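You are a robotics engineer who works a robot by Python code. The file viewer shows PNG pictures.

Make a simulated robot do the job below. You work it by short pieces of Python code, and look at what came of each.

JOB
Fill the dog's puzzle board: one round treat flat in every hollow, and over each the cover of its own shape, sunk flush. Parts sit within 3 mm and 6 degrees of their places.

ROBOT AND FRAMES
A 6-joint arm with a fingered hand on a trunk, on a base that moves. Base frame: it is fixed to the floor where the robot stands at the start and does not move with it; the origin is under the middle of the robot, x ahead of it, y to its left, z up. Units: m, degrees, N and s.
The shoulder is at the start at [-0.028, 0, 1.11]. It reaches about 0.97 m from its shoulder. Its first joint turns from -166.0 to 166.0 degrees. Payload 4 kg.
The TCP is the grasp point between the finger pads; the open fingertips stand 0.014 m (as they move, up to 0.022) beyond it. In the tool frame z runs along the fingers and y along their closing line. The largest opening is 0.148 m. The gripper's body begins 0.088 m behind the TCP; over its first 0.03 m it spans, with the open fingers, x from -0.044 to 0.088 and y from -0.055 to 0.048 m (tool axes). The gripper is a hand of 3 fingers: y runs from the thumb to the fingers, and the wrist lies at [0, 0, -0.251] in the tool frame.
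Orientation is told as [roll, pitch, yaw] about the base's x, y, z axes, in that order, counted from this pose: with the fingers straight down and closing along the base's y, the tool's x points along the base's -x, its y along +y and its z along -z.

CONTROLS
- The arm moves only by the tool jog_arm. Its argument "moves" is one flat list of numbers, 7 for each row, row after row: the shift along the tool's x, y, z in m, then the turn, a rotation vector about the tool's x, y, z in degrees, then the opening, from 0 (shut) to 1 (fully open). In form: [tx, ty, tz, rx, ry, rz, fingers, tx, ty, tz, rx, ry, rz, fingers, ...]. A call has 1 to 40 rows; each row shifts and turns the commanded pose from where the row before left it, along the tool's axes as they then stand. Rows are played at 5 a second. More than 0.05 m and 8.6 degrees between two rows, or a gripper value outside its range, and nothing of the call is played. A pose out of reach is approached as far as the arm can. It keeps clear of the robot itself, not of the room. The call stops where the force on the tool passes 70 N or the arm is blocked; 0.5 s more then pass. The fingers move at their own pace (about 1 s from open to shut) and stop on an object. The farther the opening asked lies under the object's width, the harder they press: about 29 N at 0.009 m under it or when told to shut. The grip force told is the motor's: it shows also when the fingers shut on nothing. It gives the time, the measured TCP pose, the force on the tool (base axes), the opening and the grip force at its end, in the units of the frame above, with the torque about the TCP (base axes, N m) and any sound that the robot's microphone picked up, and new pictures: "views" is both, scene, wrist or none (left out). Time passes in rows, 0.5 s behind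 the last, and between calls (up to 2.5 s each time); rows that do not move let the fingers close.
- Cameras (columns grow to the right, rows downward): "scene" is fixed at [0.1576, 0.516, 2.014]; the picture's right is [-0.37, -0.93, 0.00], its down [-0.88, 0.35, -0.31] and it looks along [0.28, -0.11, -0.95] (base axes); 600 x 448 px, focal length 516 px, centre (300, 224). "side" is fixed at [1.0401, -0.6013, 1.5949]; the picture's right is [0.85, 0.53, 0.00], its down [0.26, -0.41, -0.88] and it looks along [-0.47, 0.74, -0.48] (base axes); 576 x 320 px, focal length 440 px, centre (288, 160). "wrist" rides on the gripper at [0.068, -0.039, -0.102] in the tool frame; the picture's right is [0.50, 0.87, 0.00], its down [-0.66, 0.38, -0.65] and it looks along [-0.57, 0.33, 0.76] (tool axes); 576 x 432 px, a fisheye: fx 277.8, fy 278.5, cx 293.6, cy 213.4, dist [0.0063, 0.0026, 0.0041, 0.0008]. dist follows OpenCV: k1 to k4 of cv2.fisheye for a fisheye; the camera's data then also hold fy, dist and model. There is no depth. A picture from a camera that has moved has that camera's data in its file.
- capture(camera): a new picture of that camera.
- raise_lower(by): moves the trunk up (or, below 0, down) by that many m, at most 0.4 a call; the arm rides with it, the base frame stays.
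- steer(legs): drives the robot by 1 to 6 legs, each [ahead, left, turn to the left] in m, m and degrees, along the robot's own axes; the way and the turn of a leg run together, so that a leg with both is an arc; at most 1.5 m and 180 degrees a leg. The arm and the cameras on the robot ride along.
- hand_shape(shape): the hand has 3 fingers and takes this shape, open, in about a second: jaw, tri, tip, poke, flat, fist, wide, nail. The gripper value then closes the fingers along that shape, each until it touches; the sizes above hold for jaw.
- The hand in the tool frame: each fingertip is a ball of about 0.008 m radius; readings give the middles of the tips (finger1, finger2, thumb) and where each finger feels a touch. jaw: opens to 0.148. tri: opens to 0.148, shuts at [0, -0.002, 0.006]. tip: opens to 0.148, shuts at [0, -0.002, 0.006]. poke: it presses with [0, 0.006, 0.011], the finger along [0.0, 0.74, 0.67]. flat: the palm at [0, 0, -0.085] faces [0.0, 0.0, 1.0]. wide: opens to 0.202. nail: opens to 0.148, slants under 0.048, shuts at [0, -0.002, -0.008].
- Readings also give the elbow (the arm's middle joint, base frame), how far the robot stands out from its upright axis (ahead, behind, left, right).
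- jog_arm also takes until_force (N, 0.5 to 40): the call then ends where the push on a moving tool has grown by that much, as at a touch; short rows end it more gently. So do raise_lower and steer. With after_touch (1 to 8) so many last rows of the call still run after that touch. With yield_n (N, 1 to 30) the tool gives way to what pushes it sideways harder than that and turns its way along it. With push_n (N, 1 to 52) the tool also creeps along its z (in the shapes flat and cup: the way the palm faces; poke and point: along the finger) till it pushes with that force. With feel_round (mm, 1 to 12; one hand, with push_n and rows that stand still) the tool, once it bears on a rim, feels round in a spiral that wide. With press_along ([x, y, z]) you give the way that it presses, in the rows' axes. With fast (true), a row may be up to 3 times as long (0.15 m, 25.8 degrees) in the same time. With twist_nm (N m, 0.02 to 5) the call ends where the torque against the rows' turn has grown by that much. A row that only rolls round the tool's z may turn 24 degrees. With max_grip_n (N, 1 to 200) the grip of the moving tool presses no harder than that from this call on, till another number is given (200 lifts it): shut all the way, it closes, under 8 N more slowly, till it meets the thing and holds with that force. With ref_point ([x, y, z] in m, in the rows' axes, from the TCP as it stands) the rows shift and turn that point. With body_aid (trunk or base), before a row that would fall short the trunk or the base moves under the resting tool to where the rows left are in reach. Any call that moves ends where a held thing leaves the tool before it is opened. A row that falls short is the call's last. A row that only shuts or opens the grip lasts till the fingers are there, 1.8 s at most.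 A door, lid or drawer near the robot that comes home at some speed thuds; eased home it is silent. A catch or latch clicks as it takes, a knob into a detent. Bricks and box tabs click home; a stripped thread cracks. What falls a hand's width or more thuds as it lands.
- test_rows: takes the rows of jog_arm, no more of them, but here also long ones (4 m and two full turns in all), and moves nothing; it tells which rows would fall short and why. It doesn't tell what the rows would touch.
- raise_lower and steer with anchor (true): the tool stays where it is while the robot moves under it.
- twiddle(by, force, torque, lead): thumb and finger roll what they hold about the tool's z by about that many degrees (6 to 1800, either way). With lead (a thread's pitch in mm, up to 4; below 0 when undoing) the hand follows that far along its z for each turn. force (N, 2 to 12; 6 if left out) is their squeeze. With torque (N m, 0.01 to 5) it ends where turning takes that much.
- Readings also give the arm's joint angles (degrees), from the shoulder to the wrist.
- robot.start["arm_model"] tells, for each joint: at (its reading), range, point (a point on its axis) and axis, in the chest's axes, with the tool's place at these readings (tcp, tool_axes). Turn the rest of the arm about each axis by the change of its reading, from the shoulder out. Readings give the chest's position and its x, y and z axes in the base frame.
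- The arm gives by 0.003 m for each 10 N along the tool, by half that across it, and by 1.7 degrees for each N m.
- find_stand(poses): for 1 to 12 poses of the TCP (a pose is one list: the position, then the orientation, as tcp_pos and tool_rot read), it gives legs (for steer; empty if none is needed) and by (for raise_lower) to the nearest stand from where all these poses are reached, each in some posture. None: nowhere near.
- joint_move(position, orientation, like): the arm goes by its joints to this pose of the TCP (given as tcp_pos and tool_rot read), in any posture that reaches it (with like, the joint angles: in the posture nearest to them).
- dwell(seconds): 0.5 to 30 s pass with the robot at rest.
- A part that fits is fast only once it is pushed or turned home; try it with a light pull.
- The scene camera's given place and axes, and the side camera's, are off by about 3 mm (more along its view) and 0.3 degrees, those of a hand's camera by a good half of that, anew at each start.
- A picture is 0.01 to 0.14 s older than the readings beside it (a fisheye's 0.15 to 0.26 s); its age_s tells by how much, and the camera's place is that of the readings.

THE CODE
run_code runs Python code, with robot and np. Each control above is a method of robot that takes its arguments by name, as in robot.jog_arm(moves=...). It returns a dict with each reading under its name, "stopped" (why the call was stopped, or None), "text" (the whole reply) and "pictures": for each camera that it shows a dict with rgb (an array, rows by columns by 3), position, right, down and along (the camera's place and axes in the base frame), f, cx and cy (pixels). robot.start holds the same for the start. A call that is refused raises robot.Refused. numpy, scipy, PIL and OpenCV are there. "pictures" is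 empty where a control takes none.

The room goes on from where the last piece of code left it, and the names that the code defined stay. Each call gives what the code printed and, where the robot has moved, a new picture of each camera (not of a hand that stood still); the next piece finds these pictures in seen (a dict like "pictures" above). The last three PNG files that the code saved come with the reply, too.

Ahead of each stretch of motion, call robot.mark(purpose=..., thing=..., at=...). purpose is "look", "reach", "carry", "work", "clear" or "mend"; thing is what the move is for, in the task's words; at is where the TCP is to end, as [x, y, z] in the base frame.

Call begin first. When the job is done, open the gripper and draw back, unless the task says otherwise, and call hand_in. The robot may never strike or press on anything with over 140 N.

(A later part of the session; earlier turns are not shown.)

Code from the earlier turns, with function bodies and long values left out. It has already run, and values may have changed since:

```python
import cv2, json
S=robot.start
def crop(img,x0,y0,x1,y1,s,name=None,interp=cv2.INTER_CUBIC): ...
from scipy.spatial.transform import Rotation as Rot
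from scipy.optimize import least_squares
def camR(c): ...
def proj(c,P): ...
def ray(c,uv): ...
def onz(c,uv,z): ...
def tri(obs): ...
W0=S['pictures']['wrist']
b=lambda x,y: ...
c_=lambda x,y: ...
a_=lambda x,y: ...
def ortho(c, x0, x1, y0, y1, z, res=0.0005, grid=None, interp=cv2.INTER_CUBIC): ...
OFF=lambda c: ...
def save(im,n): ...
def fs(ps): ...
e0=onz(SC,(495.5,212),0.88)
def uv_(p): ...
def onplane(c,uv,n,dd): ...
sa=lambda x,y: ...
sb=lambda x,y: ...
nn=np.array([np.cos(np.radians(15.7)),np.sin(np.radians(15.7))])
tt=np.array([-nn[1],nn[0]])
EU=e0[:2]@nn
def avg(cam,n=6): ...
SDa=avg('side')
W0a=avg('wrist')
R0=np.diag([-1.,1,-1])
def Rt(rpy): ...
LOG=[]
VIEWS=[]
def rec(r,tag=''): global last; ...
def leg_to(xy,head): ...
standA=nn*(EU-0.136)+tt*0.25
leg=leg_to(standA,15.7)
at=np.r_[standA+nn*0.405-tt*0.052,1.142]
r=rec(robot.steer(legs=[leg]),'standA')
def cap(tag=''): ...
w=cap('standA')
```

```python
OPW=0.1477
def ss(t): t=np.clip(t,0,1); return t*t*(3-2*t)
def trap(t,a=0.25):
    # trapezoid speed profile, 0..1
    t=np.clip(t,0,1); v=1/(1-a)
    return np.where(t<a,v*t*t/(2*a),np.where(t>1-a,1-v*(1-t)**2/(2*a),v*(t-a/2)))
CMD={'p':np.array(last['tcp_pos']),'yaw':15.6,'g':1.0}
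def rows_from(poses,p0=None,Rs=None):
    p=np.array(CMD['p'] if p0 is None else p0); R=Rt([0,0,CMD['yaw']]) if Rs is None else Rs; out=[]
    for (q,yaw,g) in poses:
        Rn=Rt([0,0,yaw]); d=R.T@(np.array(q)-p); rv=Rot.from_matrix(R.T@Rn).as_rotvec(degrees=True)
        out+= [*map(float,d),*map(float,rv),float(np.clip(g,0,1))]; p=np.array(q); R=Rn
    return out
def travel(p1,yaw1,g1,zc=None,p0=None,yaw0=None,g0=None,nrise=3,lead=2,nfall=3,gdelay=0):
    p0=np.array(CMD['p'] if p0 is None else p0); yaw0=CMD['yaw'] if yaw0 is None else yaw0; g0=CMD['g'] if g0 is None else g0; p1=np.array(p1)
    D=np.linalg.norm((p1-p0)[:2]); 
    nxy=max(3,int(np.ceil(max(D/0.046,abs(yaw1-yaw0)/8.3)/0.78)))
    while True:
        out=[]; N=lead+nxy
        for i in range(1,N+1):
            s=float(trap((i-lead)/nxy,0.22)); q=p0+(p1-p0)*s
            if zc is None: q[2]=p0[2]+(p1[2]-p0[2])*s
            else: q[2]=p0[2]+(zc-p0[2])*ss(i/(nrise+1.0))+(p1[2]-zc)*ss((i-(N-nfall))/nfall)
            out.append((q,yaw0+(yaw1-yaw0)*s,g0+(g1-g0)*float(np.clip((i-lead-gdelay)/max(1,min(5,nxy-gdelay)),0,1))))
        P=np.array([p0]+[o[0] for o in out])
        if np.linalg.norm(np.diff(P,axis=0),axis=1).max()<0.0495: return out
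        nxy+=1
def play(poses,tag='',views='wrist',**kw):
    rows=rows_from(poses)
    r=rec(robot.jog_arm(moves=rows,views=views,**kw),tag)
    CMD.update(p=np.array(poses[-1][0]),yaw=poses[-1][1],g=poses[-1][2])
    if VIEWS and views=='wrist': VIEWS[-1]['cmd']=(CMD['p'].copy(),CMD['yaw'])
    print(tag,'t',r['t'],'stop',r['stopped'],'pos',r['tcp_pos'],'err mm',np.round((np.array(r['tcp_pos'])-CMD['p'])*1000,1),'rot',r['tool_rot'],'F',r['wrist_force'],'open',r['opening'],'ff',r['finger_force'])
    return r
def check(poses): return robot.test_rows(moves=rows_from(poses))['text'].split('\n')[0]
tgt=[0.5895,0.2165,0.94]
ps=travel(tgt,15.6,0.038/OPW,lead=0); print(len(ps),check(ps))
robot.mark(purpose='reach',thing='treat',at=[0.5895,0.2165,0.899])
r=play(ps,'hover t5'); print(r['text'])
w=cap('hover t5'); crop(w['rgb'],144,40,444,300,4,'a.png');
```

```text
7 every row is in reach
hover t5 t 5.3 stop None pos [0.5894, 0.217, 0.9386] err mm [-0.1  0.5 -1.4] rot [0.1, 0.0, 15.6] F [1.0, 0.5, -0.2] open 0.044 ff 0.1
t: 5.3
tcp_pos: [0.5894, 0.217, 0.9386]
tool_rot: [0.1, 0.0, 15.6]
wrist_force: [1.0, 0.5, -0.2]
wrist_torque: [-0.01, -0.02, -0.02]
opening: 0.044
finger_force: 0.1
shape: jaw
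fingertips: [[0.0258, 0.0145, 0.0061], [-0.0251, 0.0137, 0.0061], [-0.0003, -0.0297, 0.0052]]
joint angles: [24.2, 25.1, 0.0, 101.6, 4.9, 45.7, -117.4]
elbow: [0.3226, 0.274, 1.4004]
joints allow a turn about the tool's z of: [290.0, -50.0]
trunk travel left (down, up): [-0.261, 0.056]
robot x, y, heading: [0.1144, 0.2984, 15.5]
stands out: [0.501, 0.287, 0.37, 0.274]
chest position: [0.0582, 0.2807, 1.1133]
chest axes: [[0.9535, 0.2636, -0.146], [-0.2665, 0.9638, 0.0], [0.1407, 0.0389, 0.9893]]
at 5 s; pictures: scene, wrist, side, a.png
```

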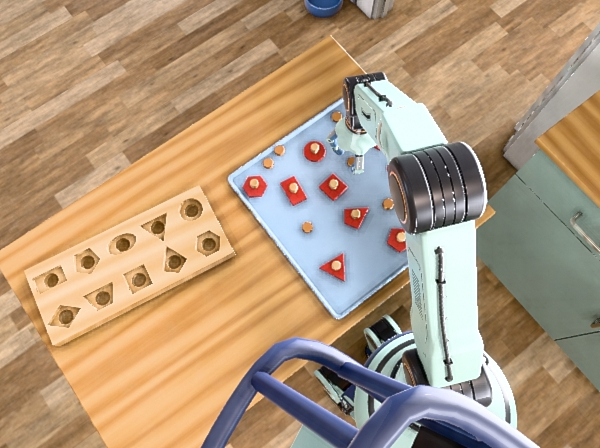

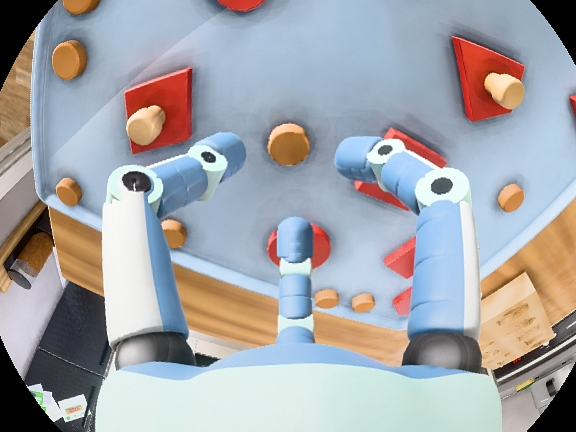

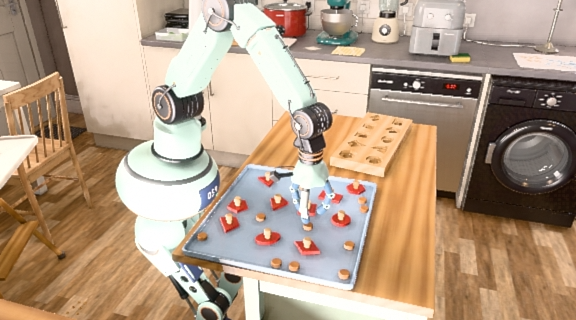

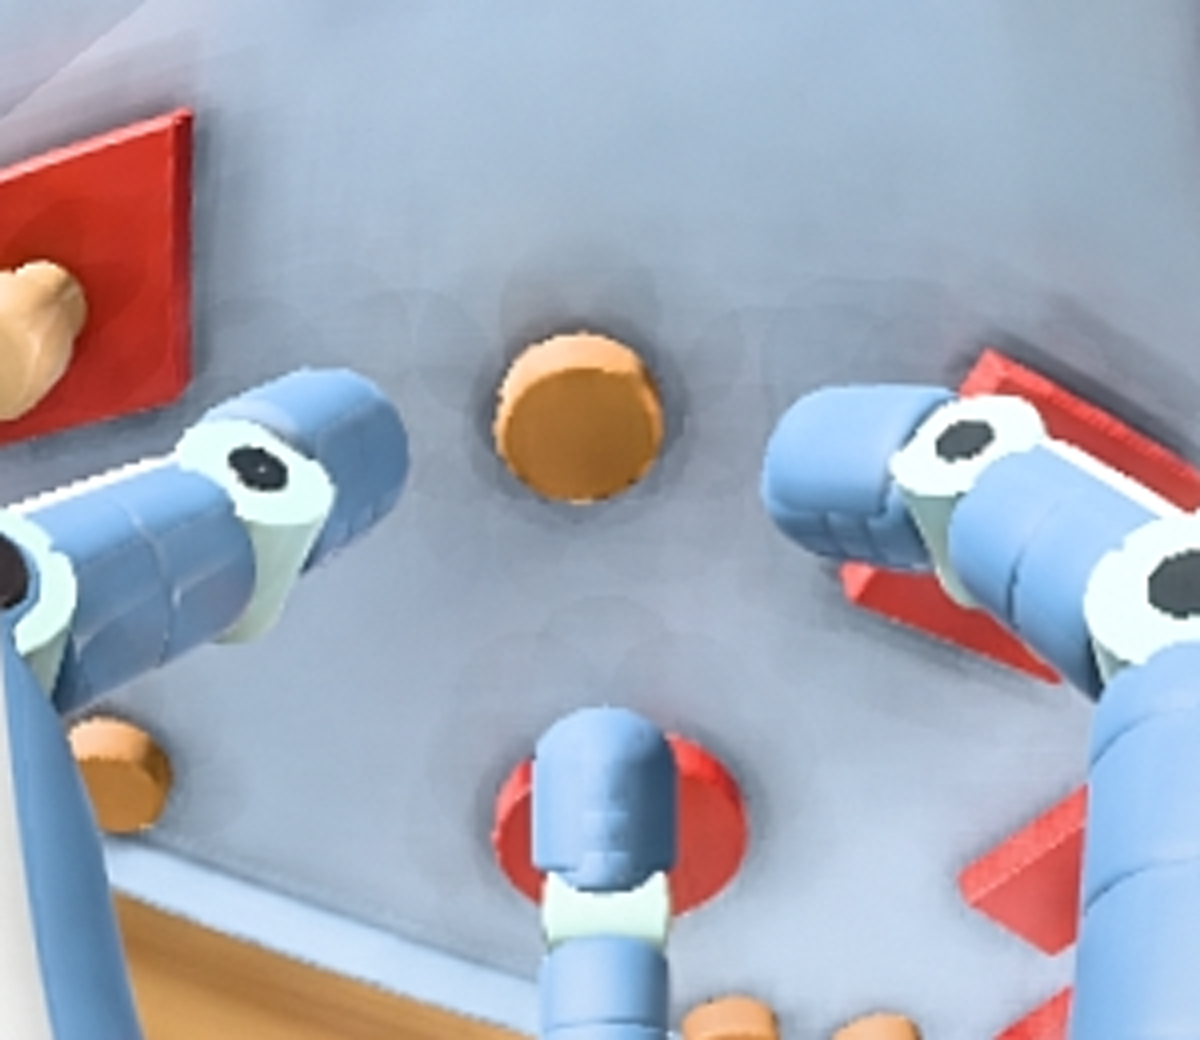

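```python
from scipy.ndimage import map_coordinates, gaussian_filter, gaussian_filter1d
from scipy.spatial import ConvexHull
OFF=lambda c:0.0 if c.get('model')=='fisheye' else 0.5
for v in VIEWS:
    R=Rt(v['rot']); print(v['tag'],R.T@(v['position']-v['tcp']),(camR(v)@R).ravel())
def circ(r,n=48,b=None):
    a=np.arange(n)*2*np.pi/n; return np.stack([r*np.cos(a),(b or r)*np.sin(a)],-1)
def toplane(C,xy,z,zr): return C[:2]+(xy-C[:2])*((zr-C[2])/(z-C[2]))
def hull_of(C,poly,z0,z1):
    pts=np.vstack([poly,toplane(C,poly,z0,z1)]); return pts[ConvexHull(pts).vertices]   # ccw, in plane z1
def sample_poly(poly,step,trim=0.0):
    P=[];N=[]
    E=np.roll(poly,-1,0)-poly; L=np.linalg.norm(E,axis=1); cum=np.r_[0,np.cumsum(L)]
    for s in np.arange(step/2,cum[-1],step):
        i=np.searchsorted(cum,s)-1; t=s-cum[i]
        if trim and L[i]>0.012 and (t<trim or L[i]-t<trim): continue
        e=E[i]/L[i]; P.append(poly[i]+e*t); N.append([e[1],-e[0]])
    return np.array(P),np.array(N)
def sdist(poly,pts):
    E=np.roll(poly,-1,0)-poly; n=np.stack([E[:,1],-E[:,0]],-1); n/=np.linalg.norm(n,axis=1,keepdims=True)
    return ((pts[:,None,:]-poly[None])*n[None]).sum(-1).max(1)
def find_edges(cam,F,P,N,z,rng,minstep,sign=-1,mask=None):
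    P3=np.c_[P,np.full(len(P),z)]; u=proj(cam,P3); T=np.c_[-N[:,1],N[:,0],np.zeros(len(N))]
    t=proj(cam,P3+T*2e-4)-u; t/=np.linalg.norm(t,axis=1,keepdims=True); n=np.c_[t[:,1],-t[:,0]]
    o=proj(cam,P3+np.c_[N,np.zeros(len(N))]*2e-4)-u; n*=np.sign((n*o).sum(1))[:,None]; scale=(n*o).sum(1)/2e-4
    s=np.arange(-rng-2,rng+2.01,0.25); pr=0
    for k in (-0.7,0,0.7):
        q=u[:,None]+n[:,None]*s[None,:,None]+k*t[:,None]-OFF(cam); pr=pr+map_coordinates(F,[q[...,1],q[...,0]],order=1,mode='nearest')/3
    g=gaussian_filter1d(pr,2.5,axis=1,order=1)*4; g=np.abs(g) if sign==0 else g*sign
    g2=g[:,8:-8]; j=g2.argmax(1)+8; ii=np.arange(len(j)); a,b,c=g[ii,j-1],g[ii,j],g[ii,j+1]
    off=s[j]+0.25*np.clip(0.5*(a-c)/np.minimum(a-2*b+c,-1e-9),-1,1)
    e=u+n*off[:,None]; H,W=F.shape
    ok=(b>minstep)&(j>8)&(j<len(s)-9)&(e[:,0]>3)&(e[:,0]<W-3)&(e[:,1]>3)&(e[:,1]<H-3)
    if cam.get('model')=='fisheye': ok&=np.hypot(e[:,0]-293.6,e[:,1]-213.4)<305
    if mask is not None: ok&=mask[np.clip(e[:,1].round().astype(int),0,H-1),np.clip(e[:,0].round().astype(int),0,W-1)]==0
    return e[ok],scale[ok]
def RB(im): im=im.astype(float); return (im[...,0]-im[...,2])/(im.sum(-1)+60)*300
def fit_treat(cam,xy,r,z0,z1,rngs=(6,3,2),mask=None):
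    F=RB(cam['rgb']); C=np.asarray(cam['position']); xy=np.array(xy[:2],float)
    for rng in rngs:
        P,N=sample_poly(hull_of(C,circ(r)+xy,z0,z1),0.0015); e,sc=find_edges(cam,F,P,N,z1,rng,8,mask=mask)
        if len(e)<12: return None
        q=onz(cam,e,z1)[:,:2]
        s=least_squares(lambda x:sdist(hull_of(C,circ(r)+x,z0,z1),q)*sc,xy,loss='cauchy',f_scale=0.5,x_scale=1e-3); xy=s.x
    return xy,e,sc,np.median(np.abs(s.fun)),len(e)/len(P)
TR={'t1':(0.7445,0.105),'t2':(0.715,0.201),'t3':(0.638,0.067),'t4':(0.598,0.053),'t5':(0.5895,0.2165),'t6':(0.463,0.181),'t7':(0.387,0.035),'t8':(0.481,0.376),'t9':(0.683,0.3645),'t10':(0.662,0.401)}
V3=[VIEWS[0],VIEWS[1],VIEWS[-1]]
for k,xy in TR.items():
    for v in V3:
        o=fit_treat(v,xy,0.0125,0.883,0.893)
        print(k,v['tag'],None if o is None else (o[0],round(o[3],2),round(o[4],2)))
```

```text
start [ 0.0678 -0.0385 -0.1019] [ 0.5032  0.8641 -0.0004 -0.6531  0.38   -0.655  -0.5658  0.3299  0.7557]
standA [ 0.0677 -0.0393 -0.1015] [ 0.4978  0.8673  0.0015 -0.656   0.3776 -0.6535 -0.5674  0.3243  0.7569]
hover t5 [ 0.0666 -0.0371 -0.1028] [ 0.4972  0.8676  0.0013 -0.6564  0.3771 -0.6534 -0.5674  0.324   0.757 ]
hover t5 [ 0.0665 -0.0371 -0.1028] [ 0.4971  0.8677  0.0014 -0.6564  0.3771 -0.6534 -0.5675  0.3239  0.757 ]
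t1 start (array([0.7498, 0.1024]), np.float64(0.36), 0.79)
t1 standA (array([0.7485, 0.1034]), np.float64(0.84), 0.92)
t1 hover t5 (array([0.7504, 0.1029]), np.float64(0.28), 0.88)
t2 start (array([0.7165, 0.201 ]), np.float64(0.26), 1.0)
t2 standA None
t2 hover t5 (array([0.717 , 0.2013]), np.float64(0.3), 0.7)
t3 start (array([0.639 , 0.0656]), np.float64(0.37), 1.0)
t3 standA (array([0.6385, 0.0665]), np.float64(0.73), 1.0)
t3 hover t5 (array([0.6387, 0.0669]), np.float64(0.26), 0.78)
t4 start (array([0.5989, 0.0526]), np.float64(0.23), 1.0)
t4 standA None
t4 hover t5 (array([0.5984, 0.0528]), np.float64(0.21), 0.3)
t5 start (array([0.5916, 0.2138]), np.float64(0.27), 0.97)
t5 standA (array([0.5908, 0.2153]), np.float64(0.55), 1.0)
t5 hover t5 (array([0.5913, 0.2151]), np.float64(0.43), 0.96)
t6 start (array([0.4637, 0.1808]), np.float64(0.11), 1.0)
t6 standA None
t6 hover t5 None
t7 start (array([0.3865, 0.0355]), np.float64(0.33), 1.0)
t7 standA None
t7 hover t5 None
t8 start None
t8 standA (array([0.4811, 0.3755]), np.float64(0.3), 0.93)
t8 hover t5 (array([0.4819, 0.3771]), np.float64(0.4), 1.0)
t9 start (array([0.6873, 0.3666]), np.float64(0.44), 1.0)
t9 standA (array([0.6828, 0.3637]), np.float64(0.63), 1.0)
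t9 hover t5 (array([0.687 , 0.3655]), np.float64(0.36), 1.0)
t10 start (array([0.6655, 0.403 ]), np.float64(0.38), 0.88)
t10 standA (array([0.6628, 0.4008]), np.float64(0.47), 0.98)
t10 hover t5 (array([0.6652, 0.4022]), np.float64(0.38), 1.0)
at 5 s; pictures: none, as the robot has not moved
```

```python
print(robot.test_rows(moves=[0,0,0,0,0,0,CMD['g']])['text'])
cp=np.array([0.0677,-0.0389,-0.1019])
def nomR():
    al=np.array([-0.567,0.326,0.7566]); rt=np.array([0.499,0.8665,0.0]); M=np.array([rt,np.cross(al,rt),al]); u,s,vt=np.linalg.svd(M); return u@vt
cR=nomR(); print(cR)
def toolcam(v,cp_=None,cR_=None):
    c=dict(v); R=cR if cR_ is None else cR_; c.update(position=cp if cp_ is None else cp_,right=R[0],down=R[1],along=R[2]); return c
def draw(im,uv,x0,y0,s,col=(255,0,0),rad=1):
    for q in np.atleast_2d(uv): cv2.circle(im,(int(round((q[0]+0.5-x0)*s-0.5)),int(round((q[1]+0.5-y0)*s-0.5))),rad,col,-1)
def ball(c,P,r):
    d=P-c['position']; L=np.linalg.norm(d); d=d/L; a=np.cross(d,[0,0,1.]); a/=np.linalg.norm(a); b=np.cross(d,a); t=np.linspace(0,2*np.pi,40)
    return proj(c,P+r*L/np.sqrt(L*L-r*r)*(np.cos(t)[:,None]*a+np.sin(t)[:,None]*b))
ims=[]
for v in (VIEWS[-2],VIEWS[-1]):
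    c=toolcam(v); im=crop(v['rgb'],170,110,420,290,5)
    for tp in v['tips']: draw(im,ball(c,tp,0.008),170,110,5)
    draw(im,proj(c,[[0,0,z] for z in np.arange(0,0.06,0.005)]),170,110,5,(0,255,0),2)
    ims.append(im)
save(ims[0],'a.png'); save(ims[1],'b.png')
v=VIEWS[1]; c=toolcam(v); im=crop(v['rgb'],80,80,510,330,3)
for tp in v['tips']: draw(im,ball(c,tp,0.008),80,80,3)
save(im,'c.png')
```

```text
every row is in reach
fingertips at the last pose, as now bent (base frame): [[0.562, 0.223, 0.933], [0.61, 0.237, 0.933], [0.598, 0.187, 0.933]]
[[ 0.4989  0.8667  0.0002]
 [-0.6556  0.3775 -0.654 ]
 [-0.5668  0.3262  0.7565]]
at 5 s; pictures: scene, wrist, side, a.png, b.png, c.png
```

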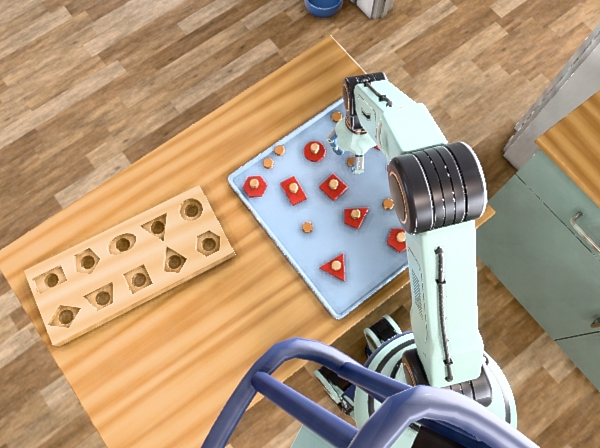

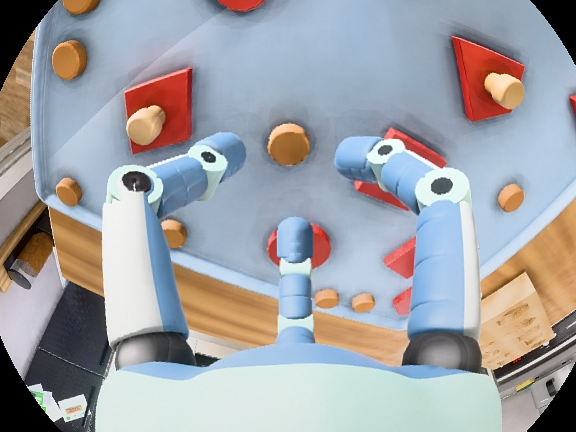

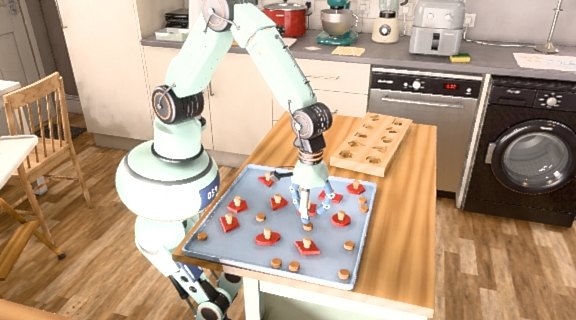

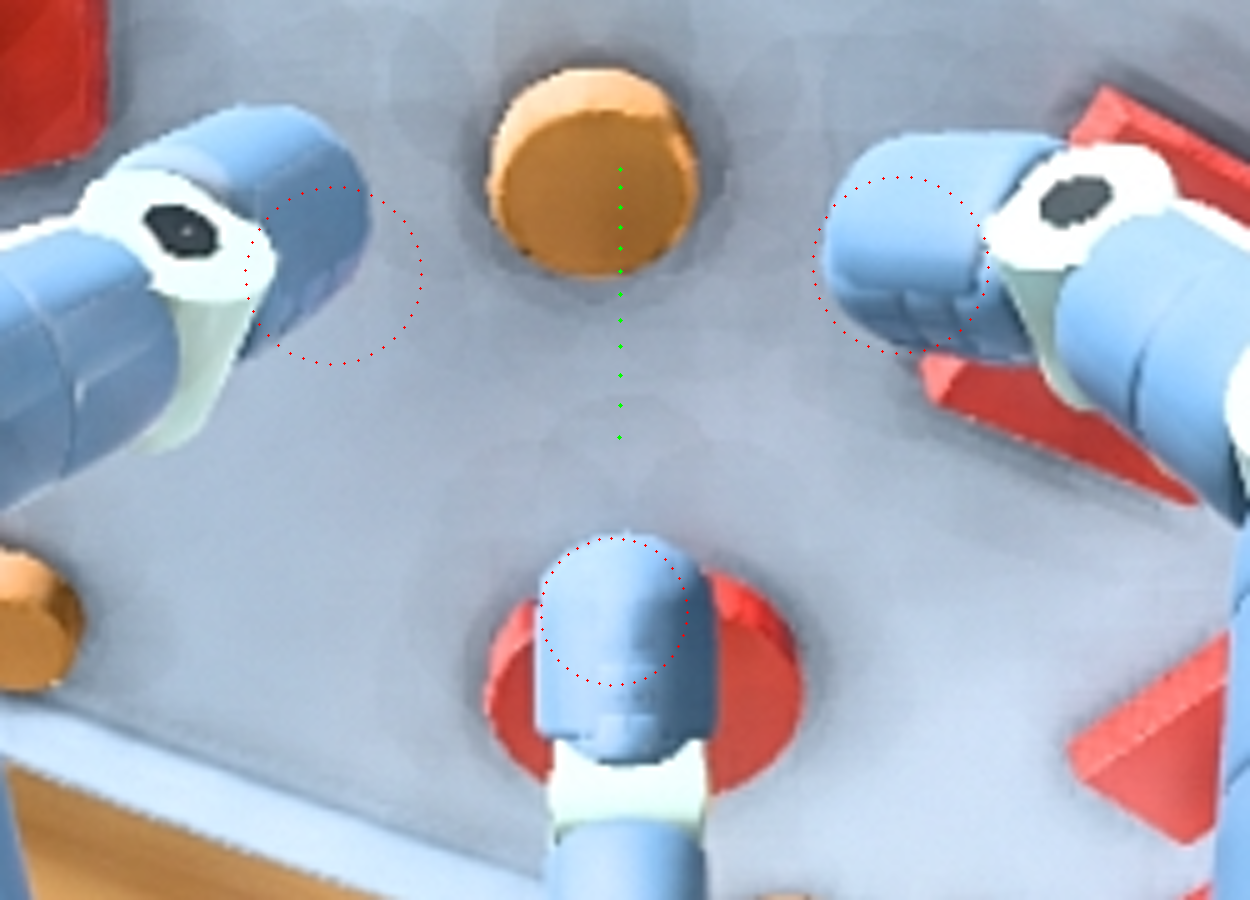

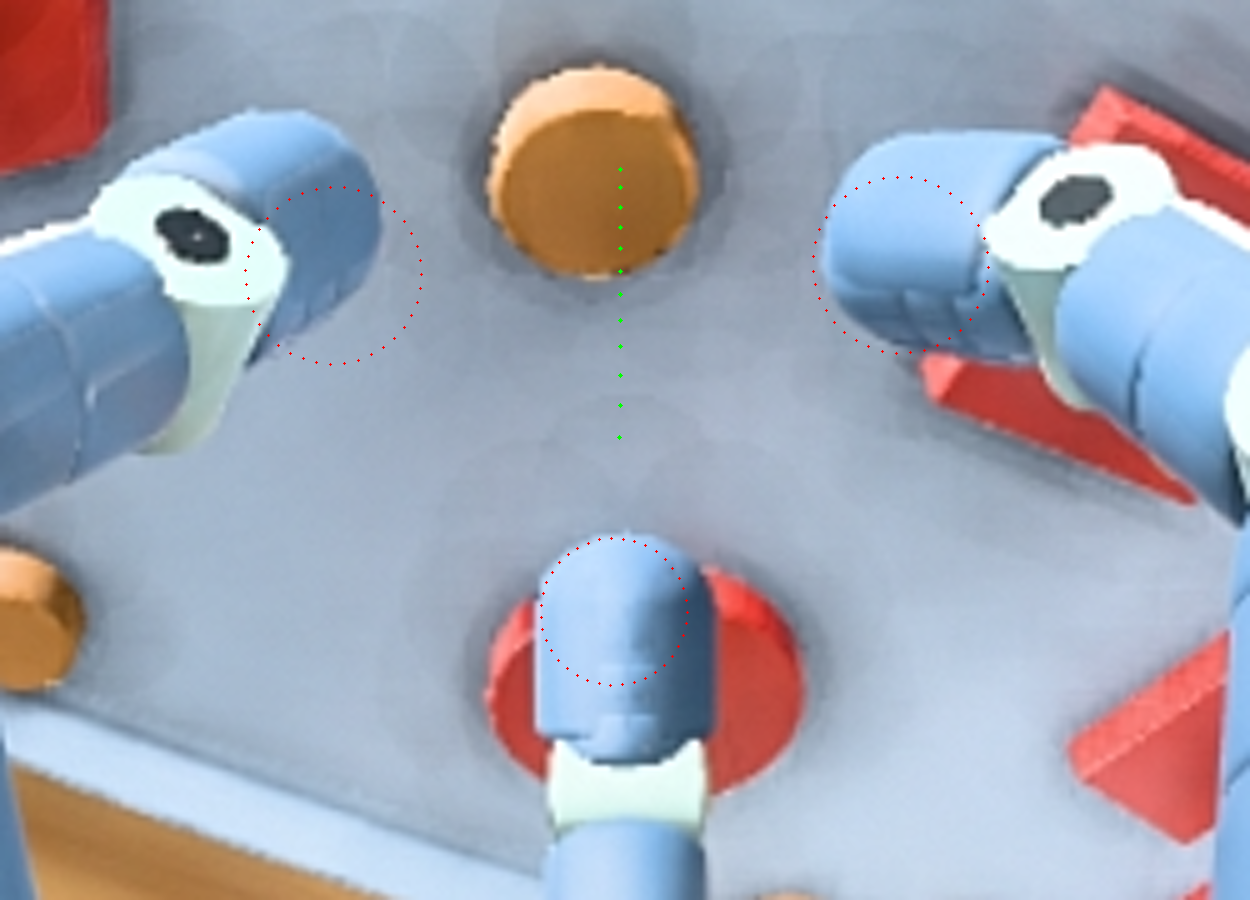

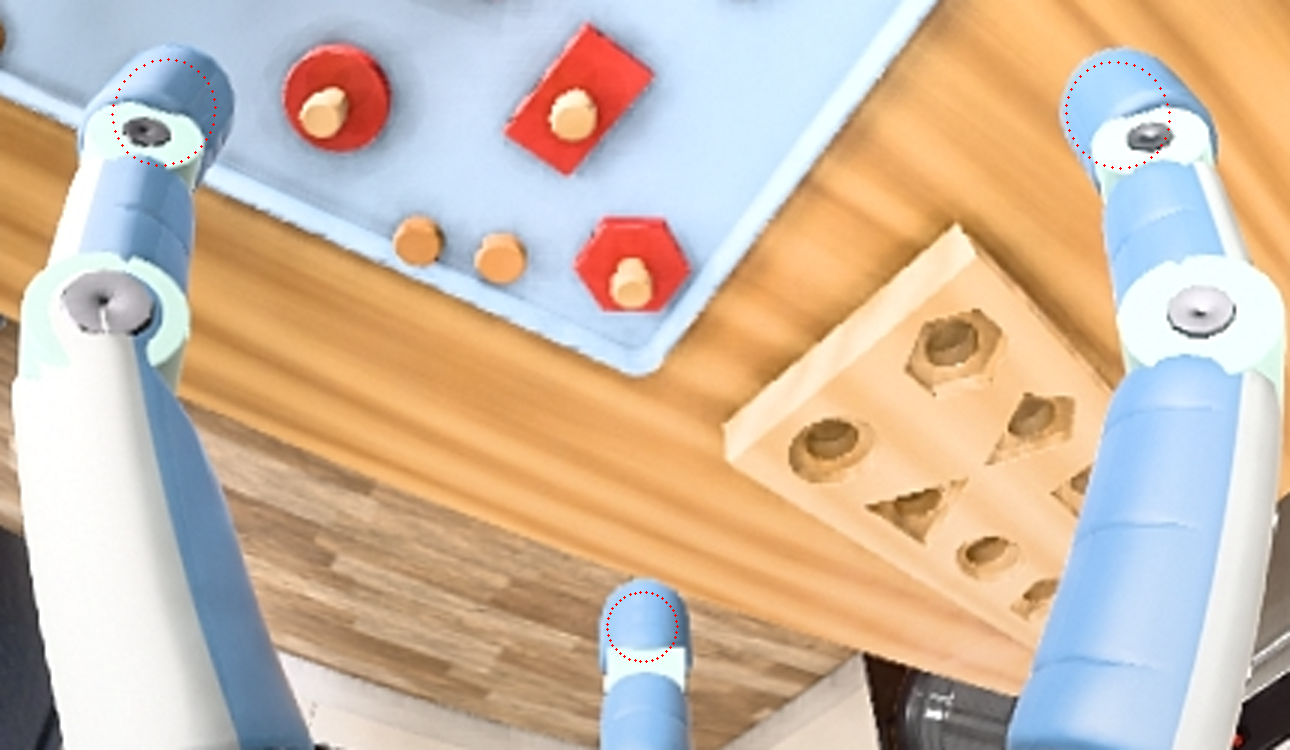

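```python
def posed(v,p=None,yaw=None):
    # wrist camera placed by a (commanded) tool pose and my hand-eye estimate
    if p is None: p,yaw=v['cmd']
    R=Rt([0,0,yaw]); c=dict(v); M=cR@R.T; c.update(position=np.array(p)+R@cp,right=M[0],down=M[1],along=M[2]); return c
w=VIEWS[-1]; w['cmd']=(CMD['p'].copy(),CMD['yaw'])
c=posed(w)
F=RB(c['rgb']); C=c['position']
xy,e,sc,m,fr=fit_treat(c,TR['t5'],0.0125,0.884,0.894); print(xy,m,fr)
for z0 in (0.881,0.883,0.885):
    s=least_squares(lambda x:sdist(hull_of(C,circ(x[2])+x[:2],z0,z0+x[3]),onz(c,e,z0+x[3])[:,:2])*sc,[*xy,0.0125,0.01],x_scale=1e-3,loss='cauchy',f_scale=0.5); print(z0,s.x,np.abs(s.fun).mean())
rt=np.array(c['right'])[:2]
tx=xy-rt*0.0008; print(tx)
p0=CMD['p']; g=CMD['g']
ps=[(np.r_[p0[:2]+(tx-p0[:2])*s,z],15.6,g) for s,z in ((0.5,0.935),(1,0.927),(1,0.917),(1,0.909),(1,0.904))]
ps+=[(np.r_[tx,z],15.6,g) for z in np.arange(0.9025,0.891,-0.0012)]
r=play(ps,'touch t5',until_force=2.5); print(r['text'])
```

```text
[0.5904 0.2127] 0.40548803170239 0.9649122807017544
0.881 [0.592  0.2141 0.013  0.0081] 0.24792308566946694
0.883 [0.5913 0.2135 0.0128 0.008 ] 0.2448530327030398
0.885 [0.5906 0.2128 0.0127 0.0079] 0.24179363131572096
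[0.591  0.2121]
touch t5 t 8.1 stop stopped in row 9: the force on the tool changed by as much as was asked; the commanded pose now lies on the row's line, as far along as the tool got pos [0.5903, 0.2125, 0.9007] err mm [-0.7  0.4  9. ] rot [0.1, 0.0, 15.6] F [-1.1, 0.4, 1.1] open 0.0373 ff 0.0
t: 8.1
tcp_pos: [0.5903, 0.2125, 0.9007]
tool_rot: [0.1, 0.0, 15.6]
wrist_force: [-1.1, 0.4, 1.1]
wrist_torque: [0.0, 0.0, 0.04]
opening: 0.0373
finger_force: 0.0
shape: jaw
fingertips: [[0.0234, 0.0134, 0.0052], [-0.0223, 0.0122, 0.006], [0.0003, -0.0271, 0.0059]]
touch: [[0.0222, 0.0129, 0.0145], -, -]
joint angles: [24.6, 29.1, 0.0, 102.3, 5.3, 41.1, -118.4]
elbow: [0.3429, 0.2675, 1.3813]
joints allow a turn about the tool's z of: [290.0, -50.0]
trunk travel left (down, up): [-0.261, 0.056]
robot x, y, heading: [0.1144, 0.2984, 15.5]
stands out: [0.499, 0.287, 0.37, 0.277]
chest position: [0.0581, 0.2807, 1.1133]
chest axes: [[0.9535, 0.2636, -0.146], [-0.2665, 0.9638, 0.0], [0.1407, 0.0389, 0.9893]]
stopped in row 9: the force on the tool changed by as much as was asked; the commanded pose now lies on the row's line, as far along as the tool got
at 8 s; pictures: scene, wrist, side
```

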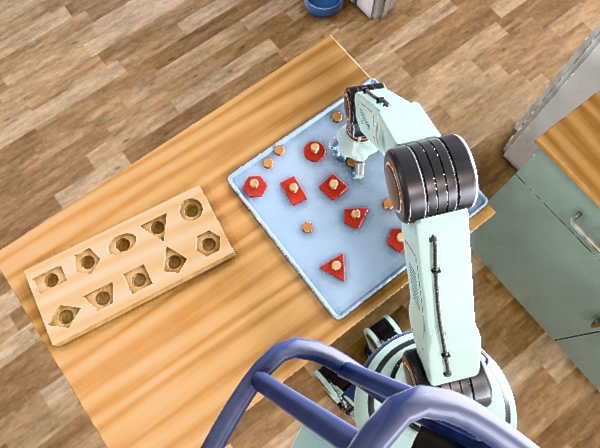

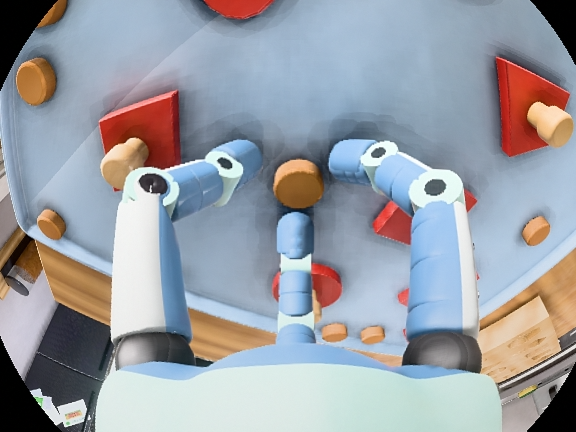

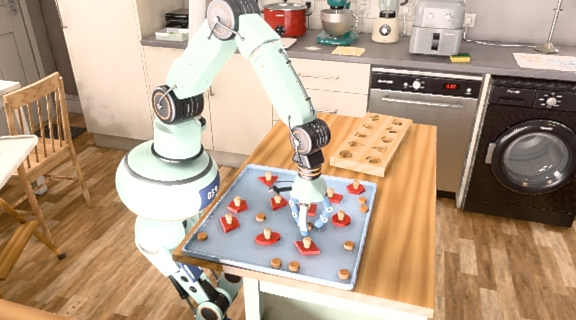

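```python
CMD['p']=np.r_[tx,0.9005]
w=cap('low t5'); w['cmd']=(CMD['p'].copy(),15.6); VIEWS[-2]['cmd']=w['cmd']
c=posed(w); C=c['position']; ZF=0.886
xy,e,sc,m,fr=fit_treat(c,tx,0.0126,ZF,ZF+0.008); print(xy-tx,m,fr)
for z0 in (0.884,0.886,0.888):
    s=least_squares(lambda x:sdist(hull_of(C,circ(x[2])+x[:2],z0,z0+x[3]),onz(c,e,z0+x[3])[:,:2])*sc,[*xy,0.0125,0.01],x_scale=1e-3,loss='cauchy',f_scale=0.5); print(z0,s.x-[*tx,0,0],np.abs(s.fun).mean())
im=crop(w['rgb'],210,120,390,270,7)
for z in (ZF,ZF+0.008): draw(im,proj(c,np.c_[circ(0.0126)+xy,np.full(48,z)]),210,120,7)
ct=toolcam(w)
for tp in w['tips']: draw(im,ball(ct,tp,0.008),210,120,7,(0,0,0))
save(im,'a.png')
crop(seen['side']['rgb'],270,160,350,245,12,'b.png');
```

```text
[-0.0014  0.0014] 0.45205045810496725 0.9655172413793104
0.884 [-0.0008  0.0021  0.0124  0.0089] 0.24183659036702895
0.886 [-0.0017  0.0011  0.0122  0.0088] 0.23792208728179118
0.888 [-0.0026  0.0001  0.012   0.0086] 0.23400527930588527
at 8 s; pictures: a.png, b.png
```

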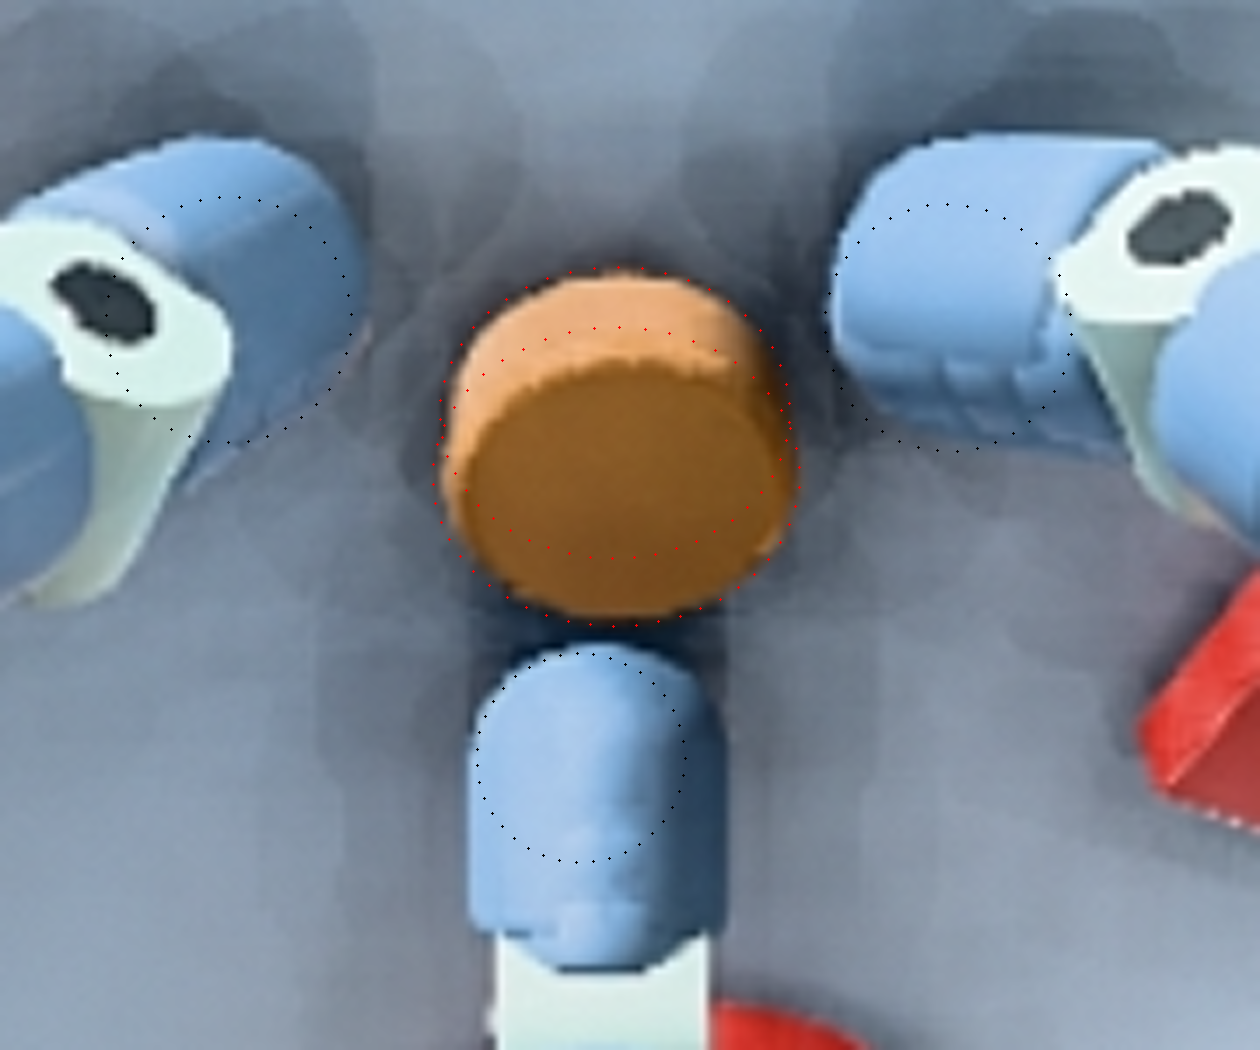

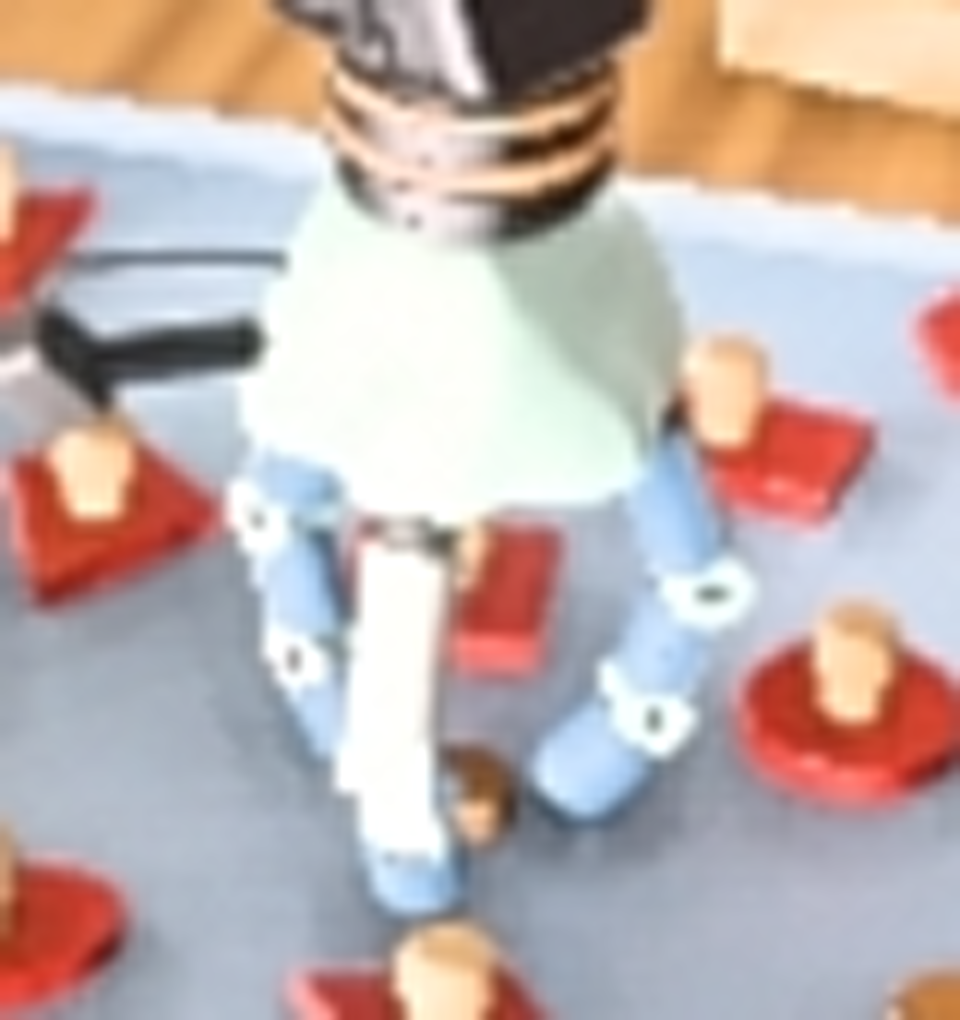

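```python
r=play([(CMD['p'],15.6,0.0)],'grip t5',max_grip_n=8); print(r['text'])
w=cap('grip t5'); w['cmd']=(CMD['p'].copy(),15.6)
im=crop(w['rgb'],210,120,390,270,7); ct=toolcam(w)
for tp in w['tips']: draw(im,ball(ct,tp,0.008),210,120,7,(0,0,0))
save(im,'a.png')
```

```text
grip t5 t 9.3 stop None pos [0.5902, 0.2125, 0.9005] err mm [-0.8  0.4  0. ] rot [0.1, 0.0, 15.6] F [0.4, -0.1, 0.7] open 0.0218 ff 8.2
t: 9.3
tcp_pos: [0.5902, 0.2125, 0.9005]
tool_rot: [0.1, 0.0, 15.6]
wrist_force: [0.4, -0.1, 0.7]
mean force: [-0.19, -0.03, 0.86]
wrist_torque: [0.01, -0.02, 0.01]
opening: 0.0218
finger_force: 8.2
shape: jaw
fingertips: [[0.0165, 0.0085, 0.0061], [-0.0149, 0.0077, 0.0059], [0.0002, -0.0179, 0.0047]]
touch: [[0.0114, 0.0062, 0.005], [-0.0103, 0.0065, 0.0059], [0.0018, -0.0131, 0.0046]]
joint angles: [24.6, 29.1, 0.0, 102.3, 5.3, 41.1, -118.4]
elbow: [0.3429, 0.2675, 1.3813]
joints allow a turn about the tool's z of: [290.0, -50.0]
trunk travel left (down, up): [-0.261, 0.056]
robot x, y, heading: [0.1144, 0.2984, 15.5]
stands out: [0.496, 0.287, 0.37, 0.271]
chest position: [0.0582, 0.2807, 1.1133]
chest axes: [[0.9535, 0.2636, -0.146], [-0.2665, 0.9638, 0.0], [0.1407, 0.0389, 0.9893]]
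at 9 s; pictures: scene, wrist, side, a.png
```

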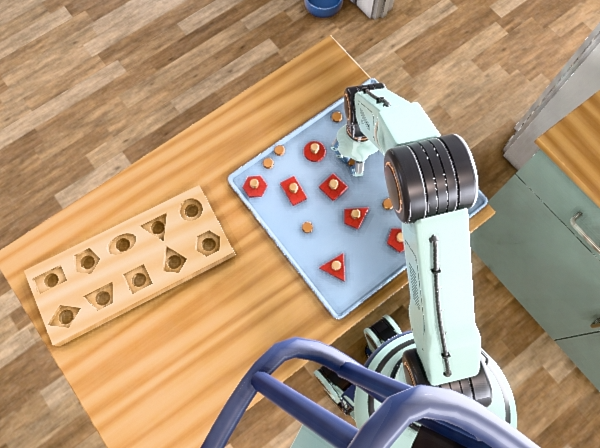

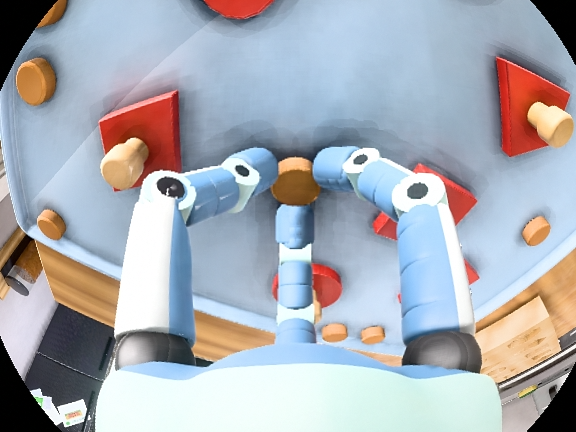

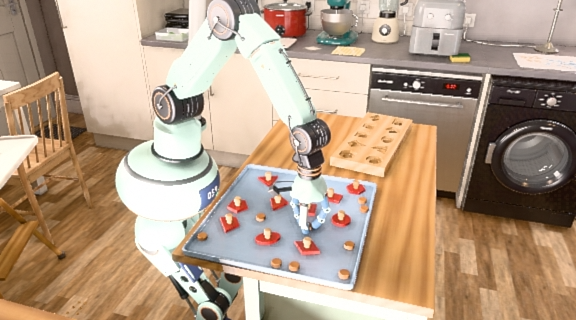

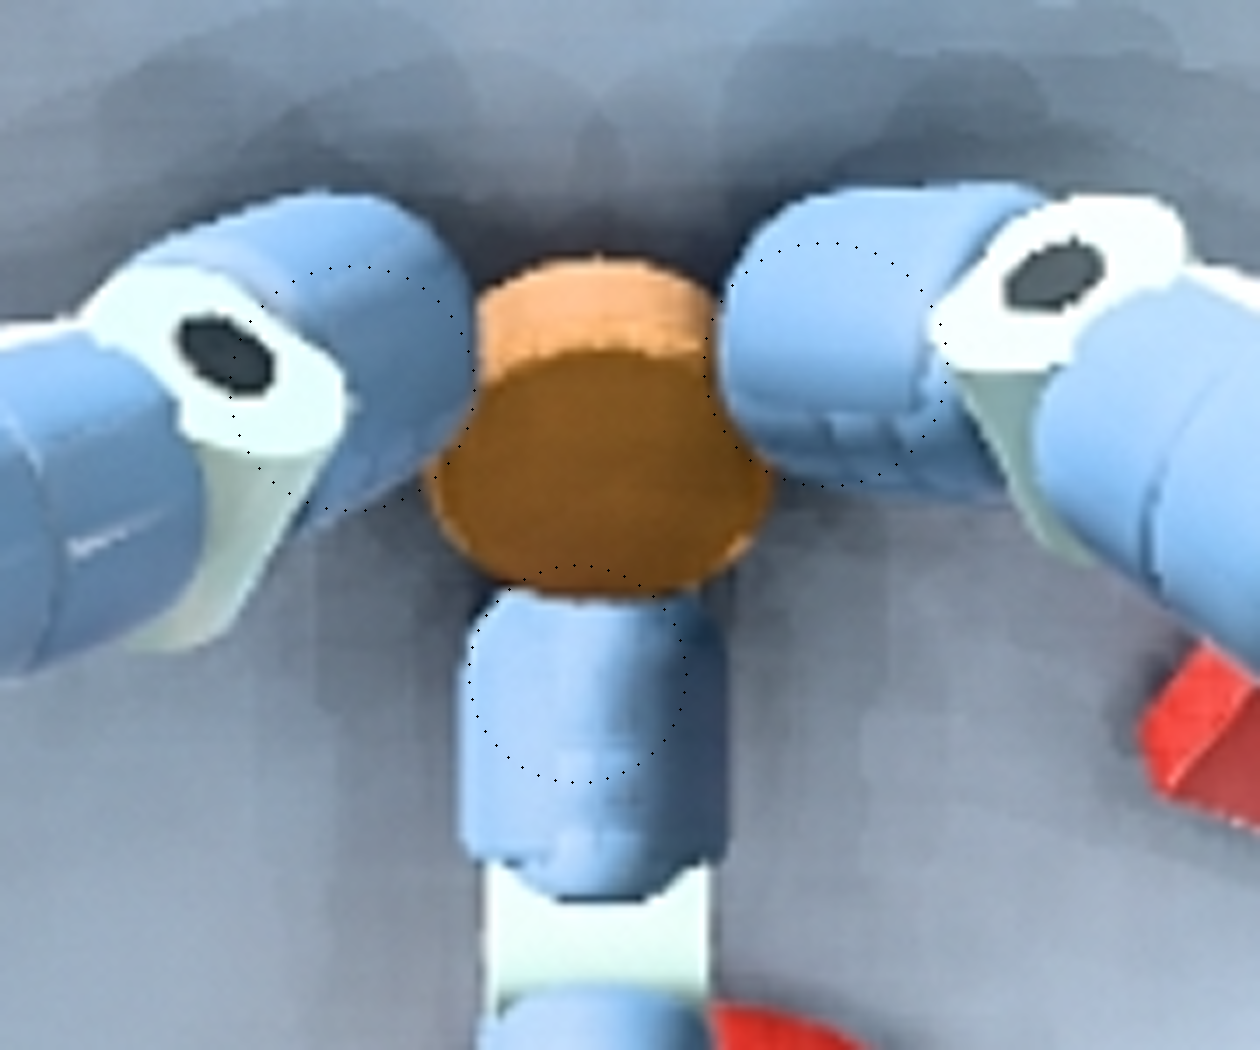

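```python
robot.mark(purpose='carry',thing='treat to the round hollow',at=[0.611,0.607,0.929])
ps=travel([0.611,0.607,0.965],45,0.0,zc=0.965); print(len(ps),check(ps))
r=play(ps,'hover circle'); print(r['text'])
w=cap('hover circle'); w['cmd']=(CMD['p'].copy(),CMD['yaw'])
crop(w['rgb'],144,20,444,280,4,'a.png')
save(ortho(posed(w),0.42,0.70,0.52,0.90,0.913,0.0003,0.05),'b.png')
```

```text
14 every row is in reach
hover circle t 12.7 stop None pos [0.6108, 0.605, 0.9645] err mm [-0.2 -2.  -0.5] rot [-0.1, -0.1, 44.6] F [0.2, 0.4, 0.1] open 0.0221 ff 7.8
t: 12.7
tcp_pos: [0.6108, 0.605, 0.9645]
tool_rot: [-0.1, -0.1, 44.6]
wrist_force: [0.2, 0.4, 0.1]
wrist_torque: [0.0, 0.0, 0.0]
opening: 0.0221
finger_force: 7.8
shape: jaw
fingertips: [[0.0144, 0.0092, 0.0061], [-0.0144, 0.0082, 0.0041], [0.0002, -0.0179, 0.0047]]
touch: [[0.011, 0.0058, 0.0057], [-0.0098, 0.0057, 0.0053], [0.0021, -0.0131, 0.0048]]
joint angles: [-16.3, 36.7, 0.0, 74.1, -2.7, 61.0, -101.7]
elbow: [0.3404, 0.4323, 1.3461]
joints allow a turn about the tool's z of: [270.0, -70.0]
trunk travel left (down, up): [-0.261, 0.056]
robot x, y, heading: [0.1144, 0.2984, 15.5]
stands out: [0.613, 0.287, 0.37, 0.26]
chest position: [0.0581, 0.2806, 1.1133]
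chest axes: [[0.9535, 0.2636, -0.1459], [-0.2665, 0.9638, 0.0], [0.1407, 0.0389, 0.9893]]
at 13 s; pictures: scene, wrist, side, a.png, b.png
```

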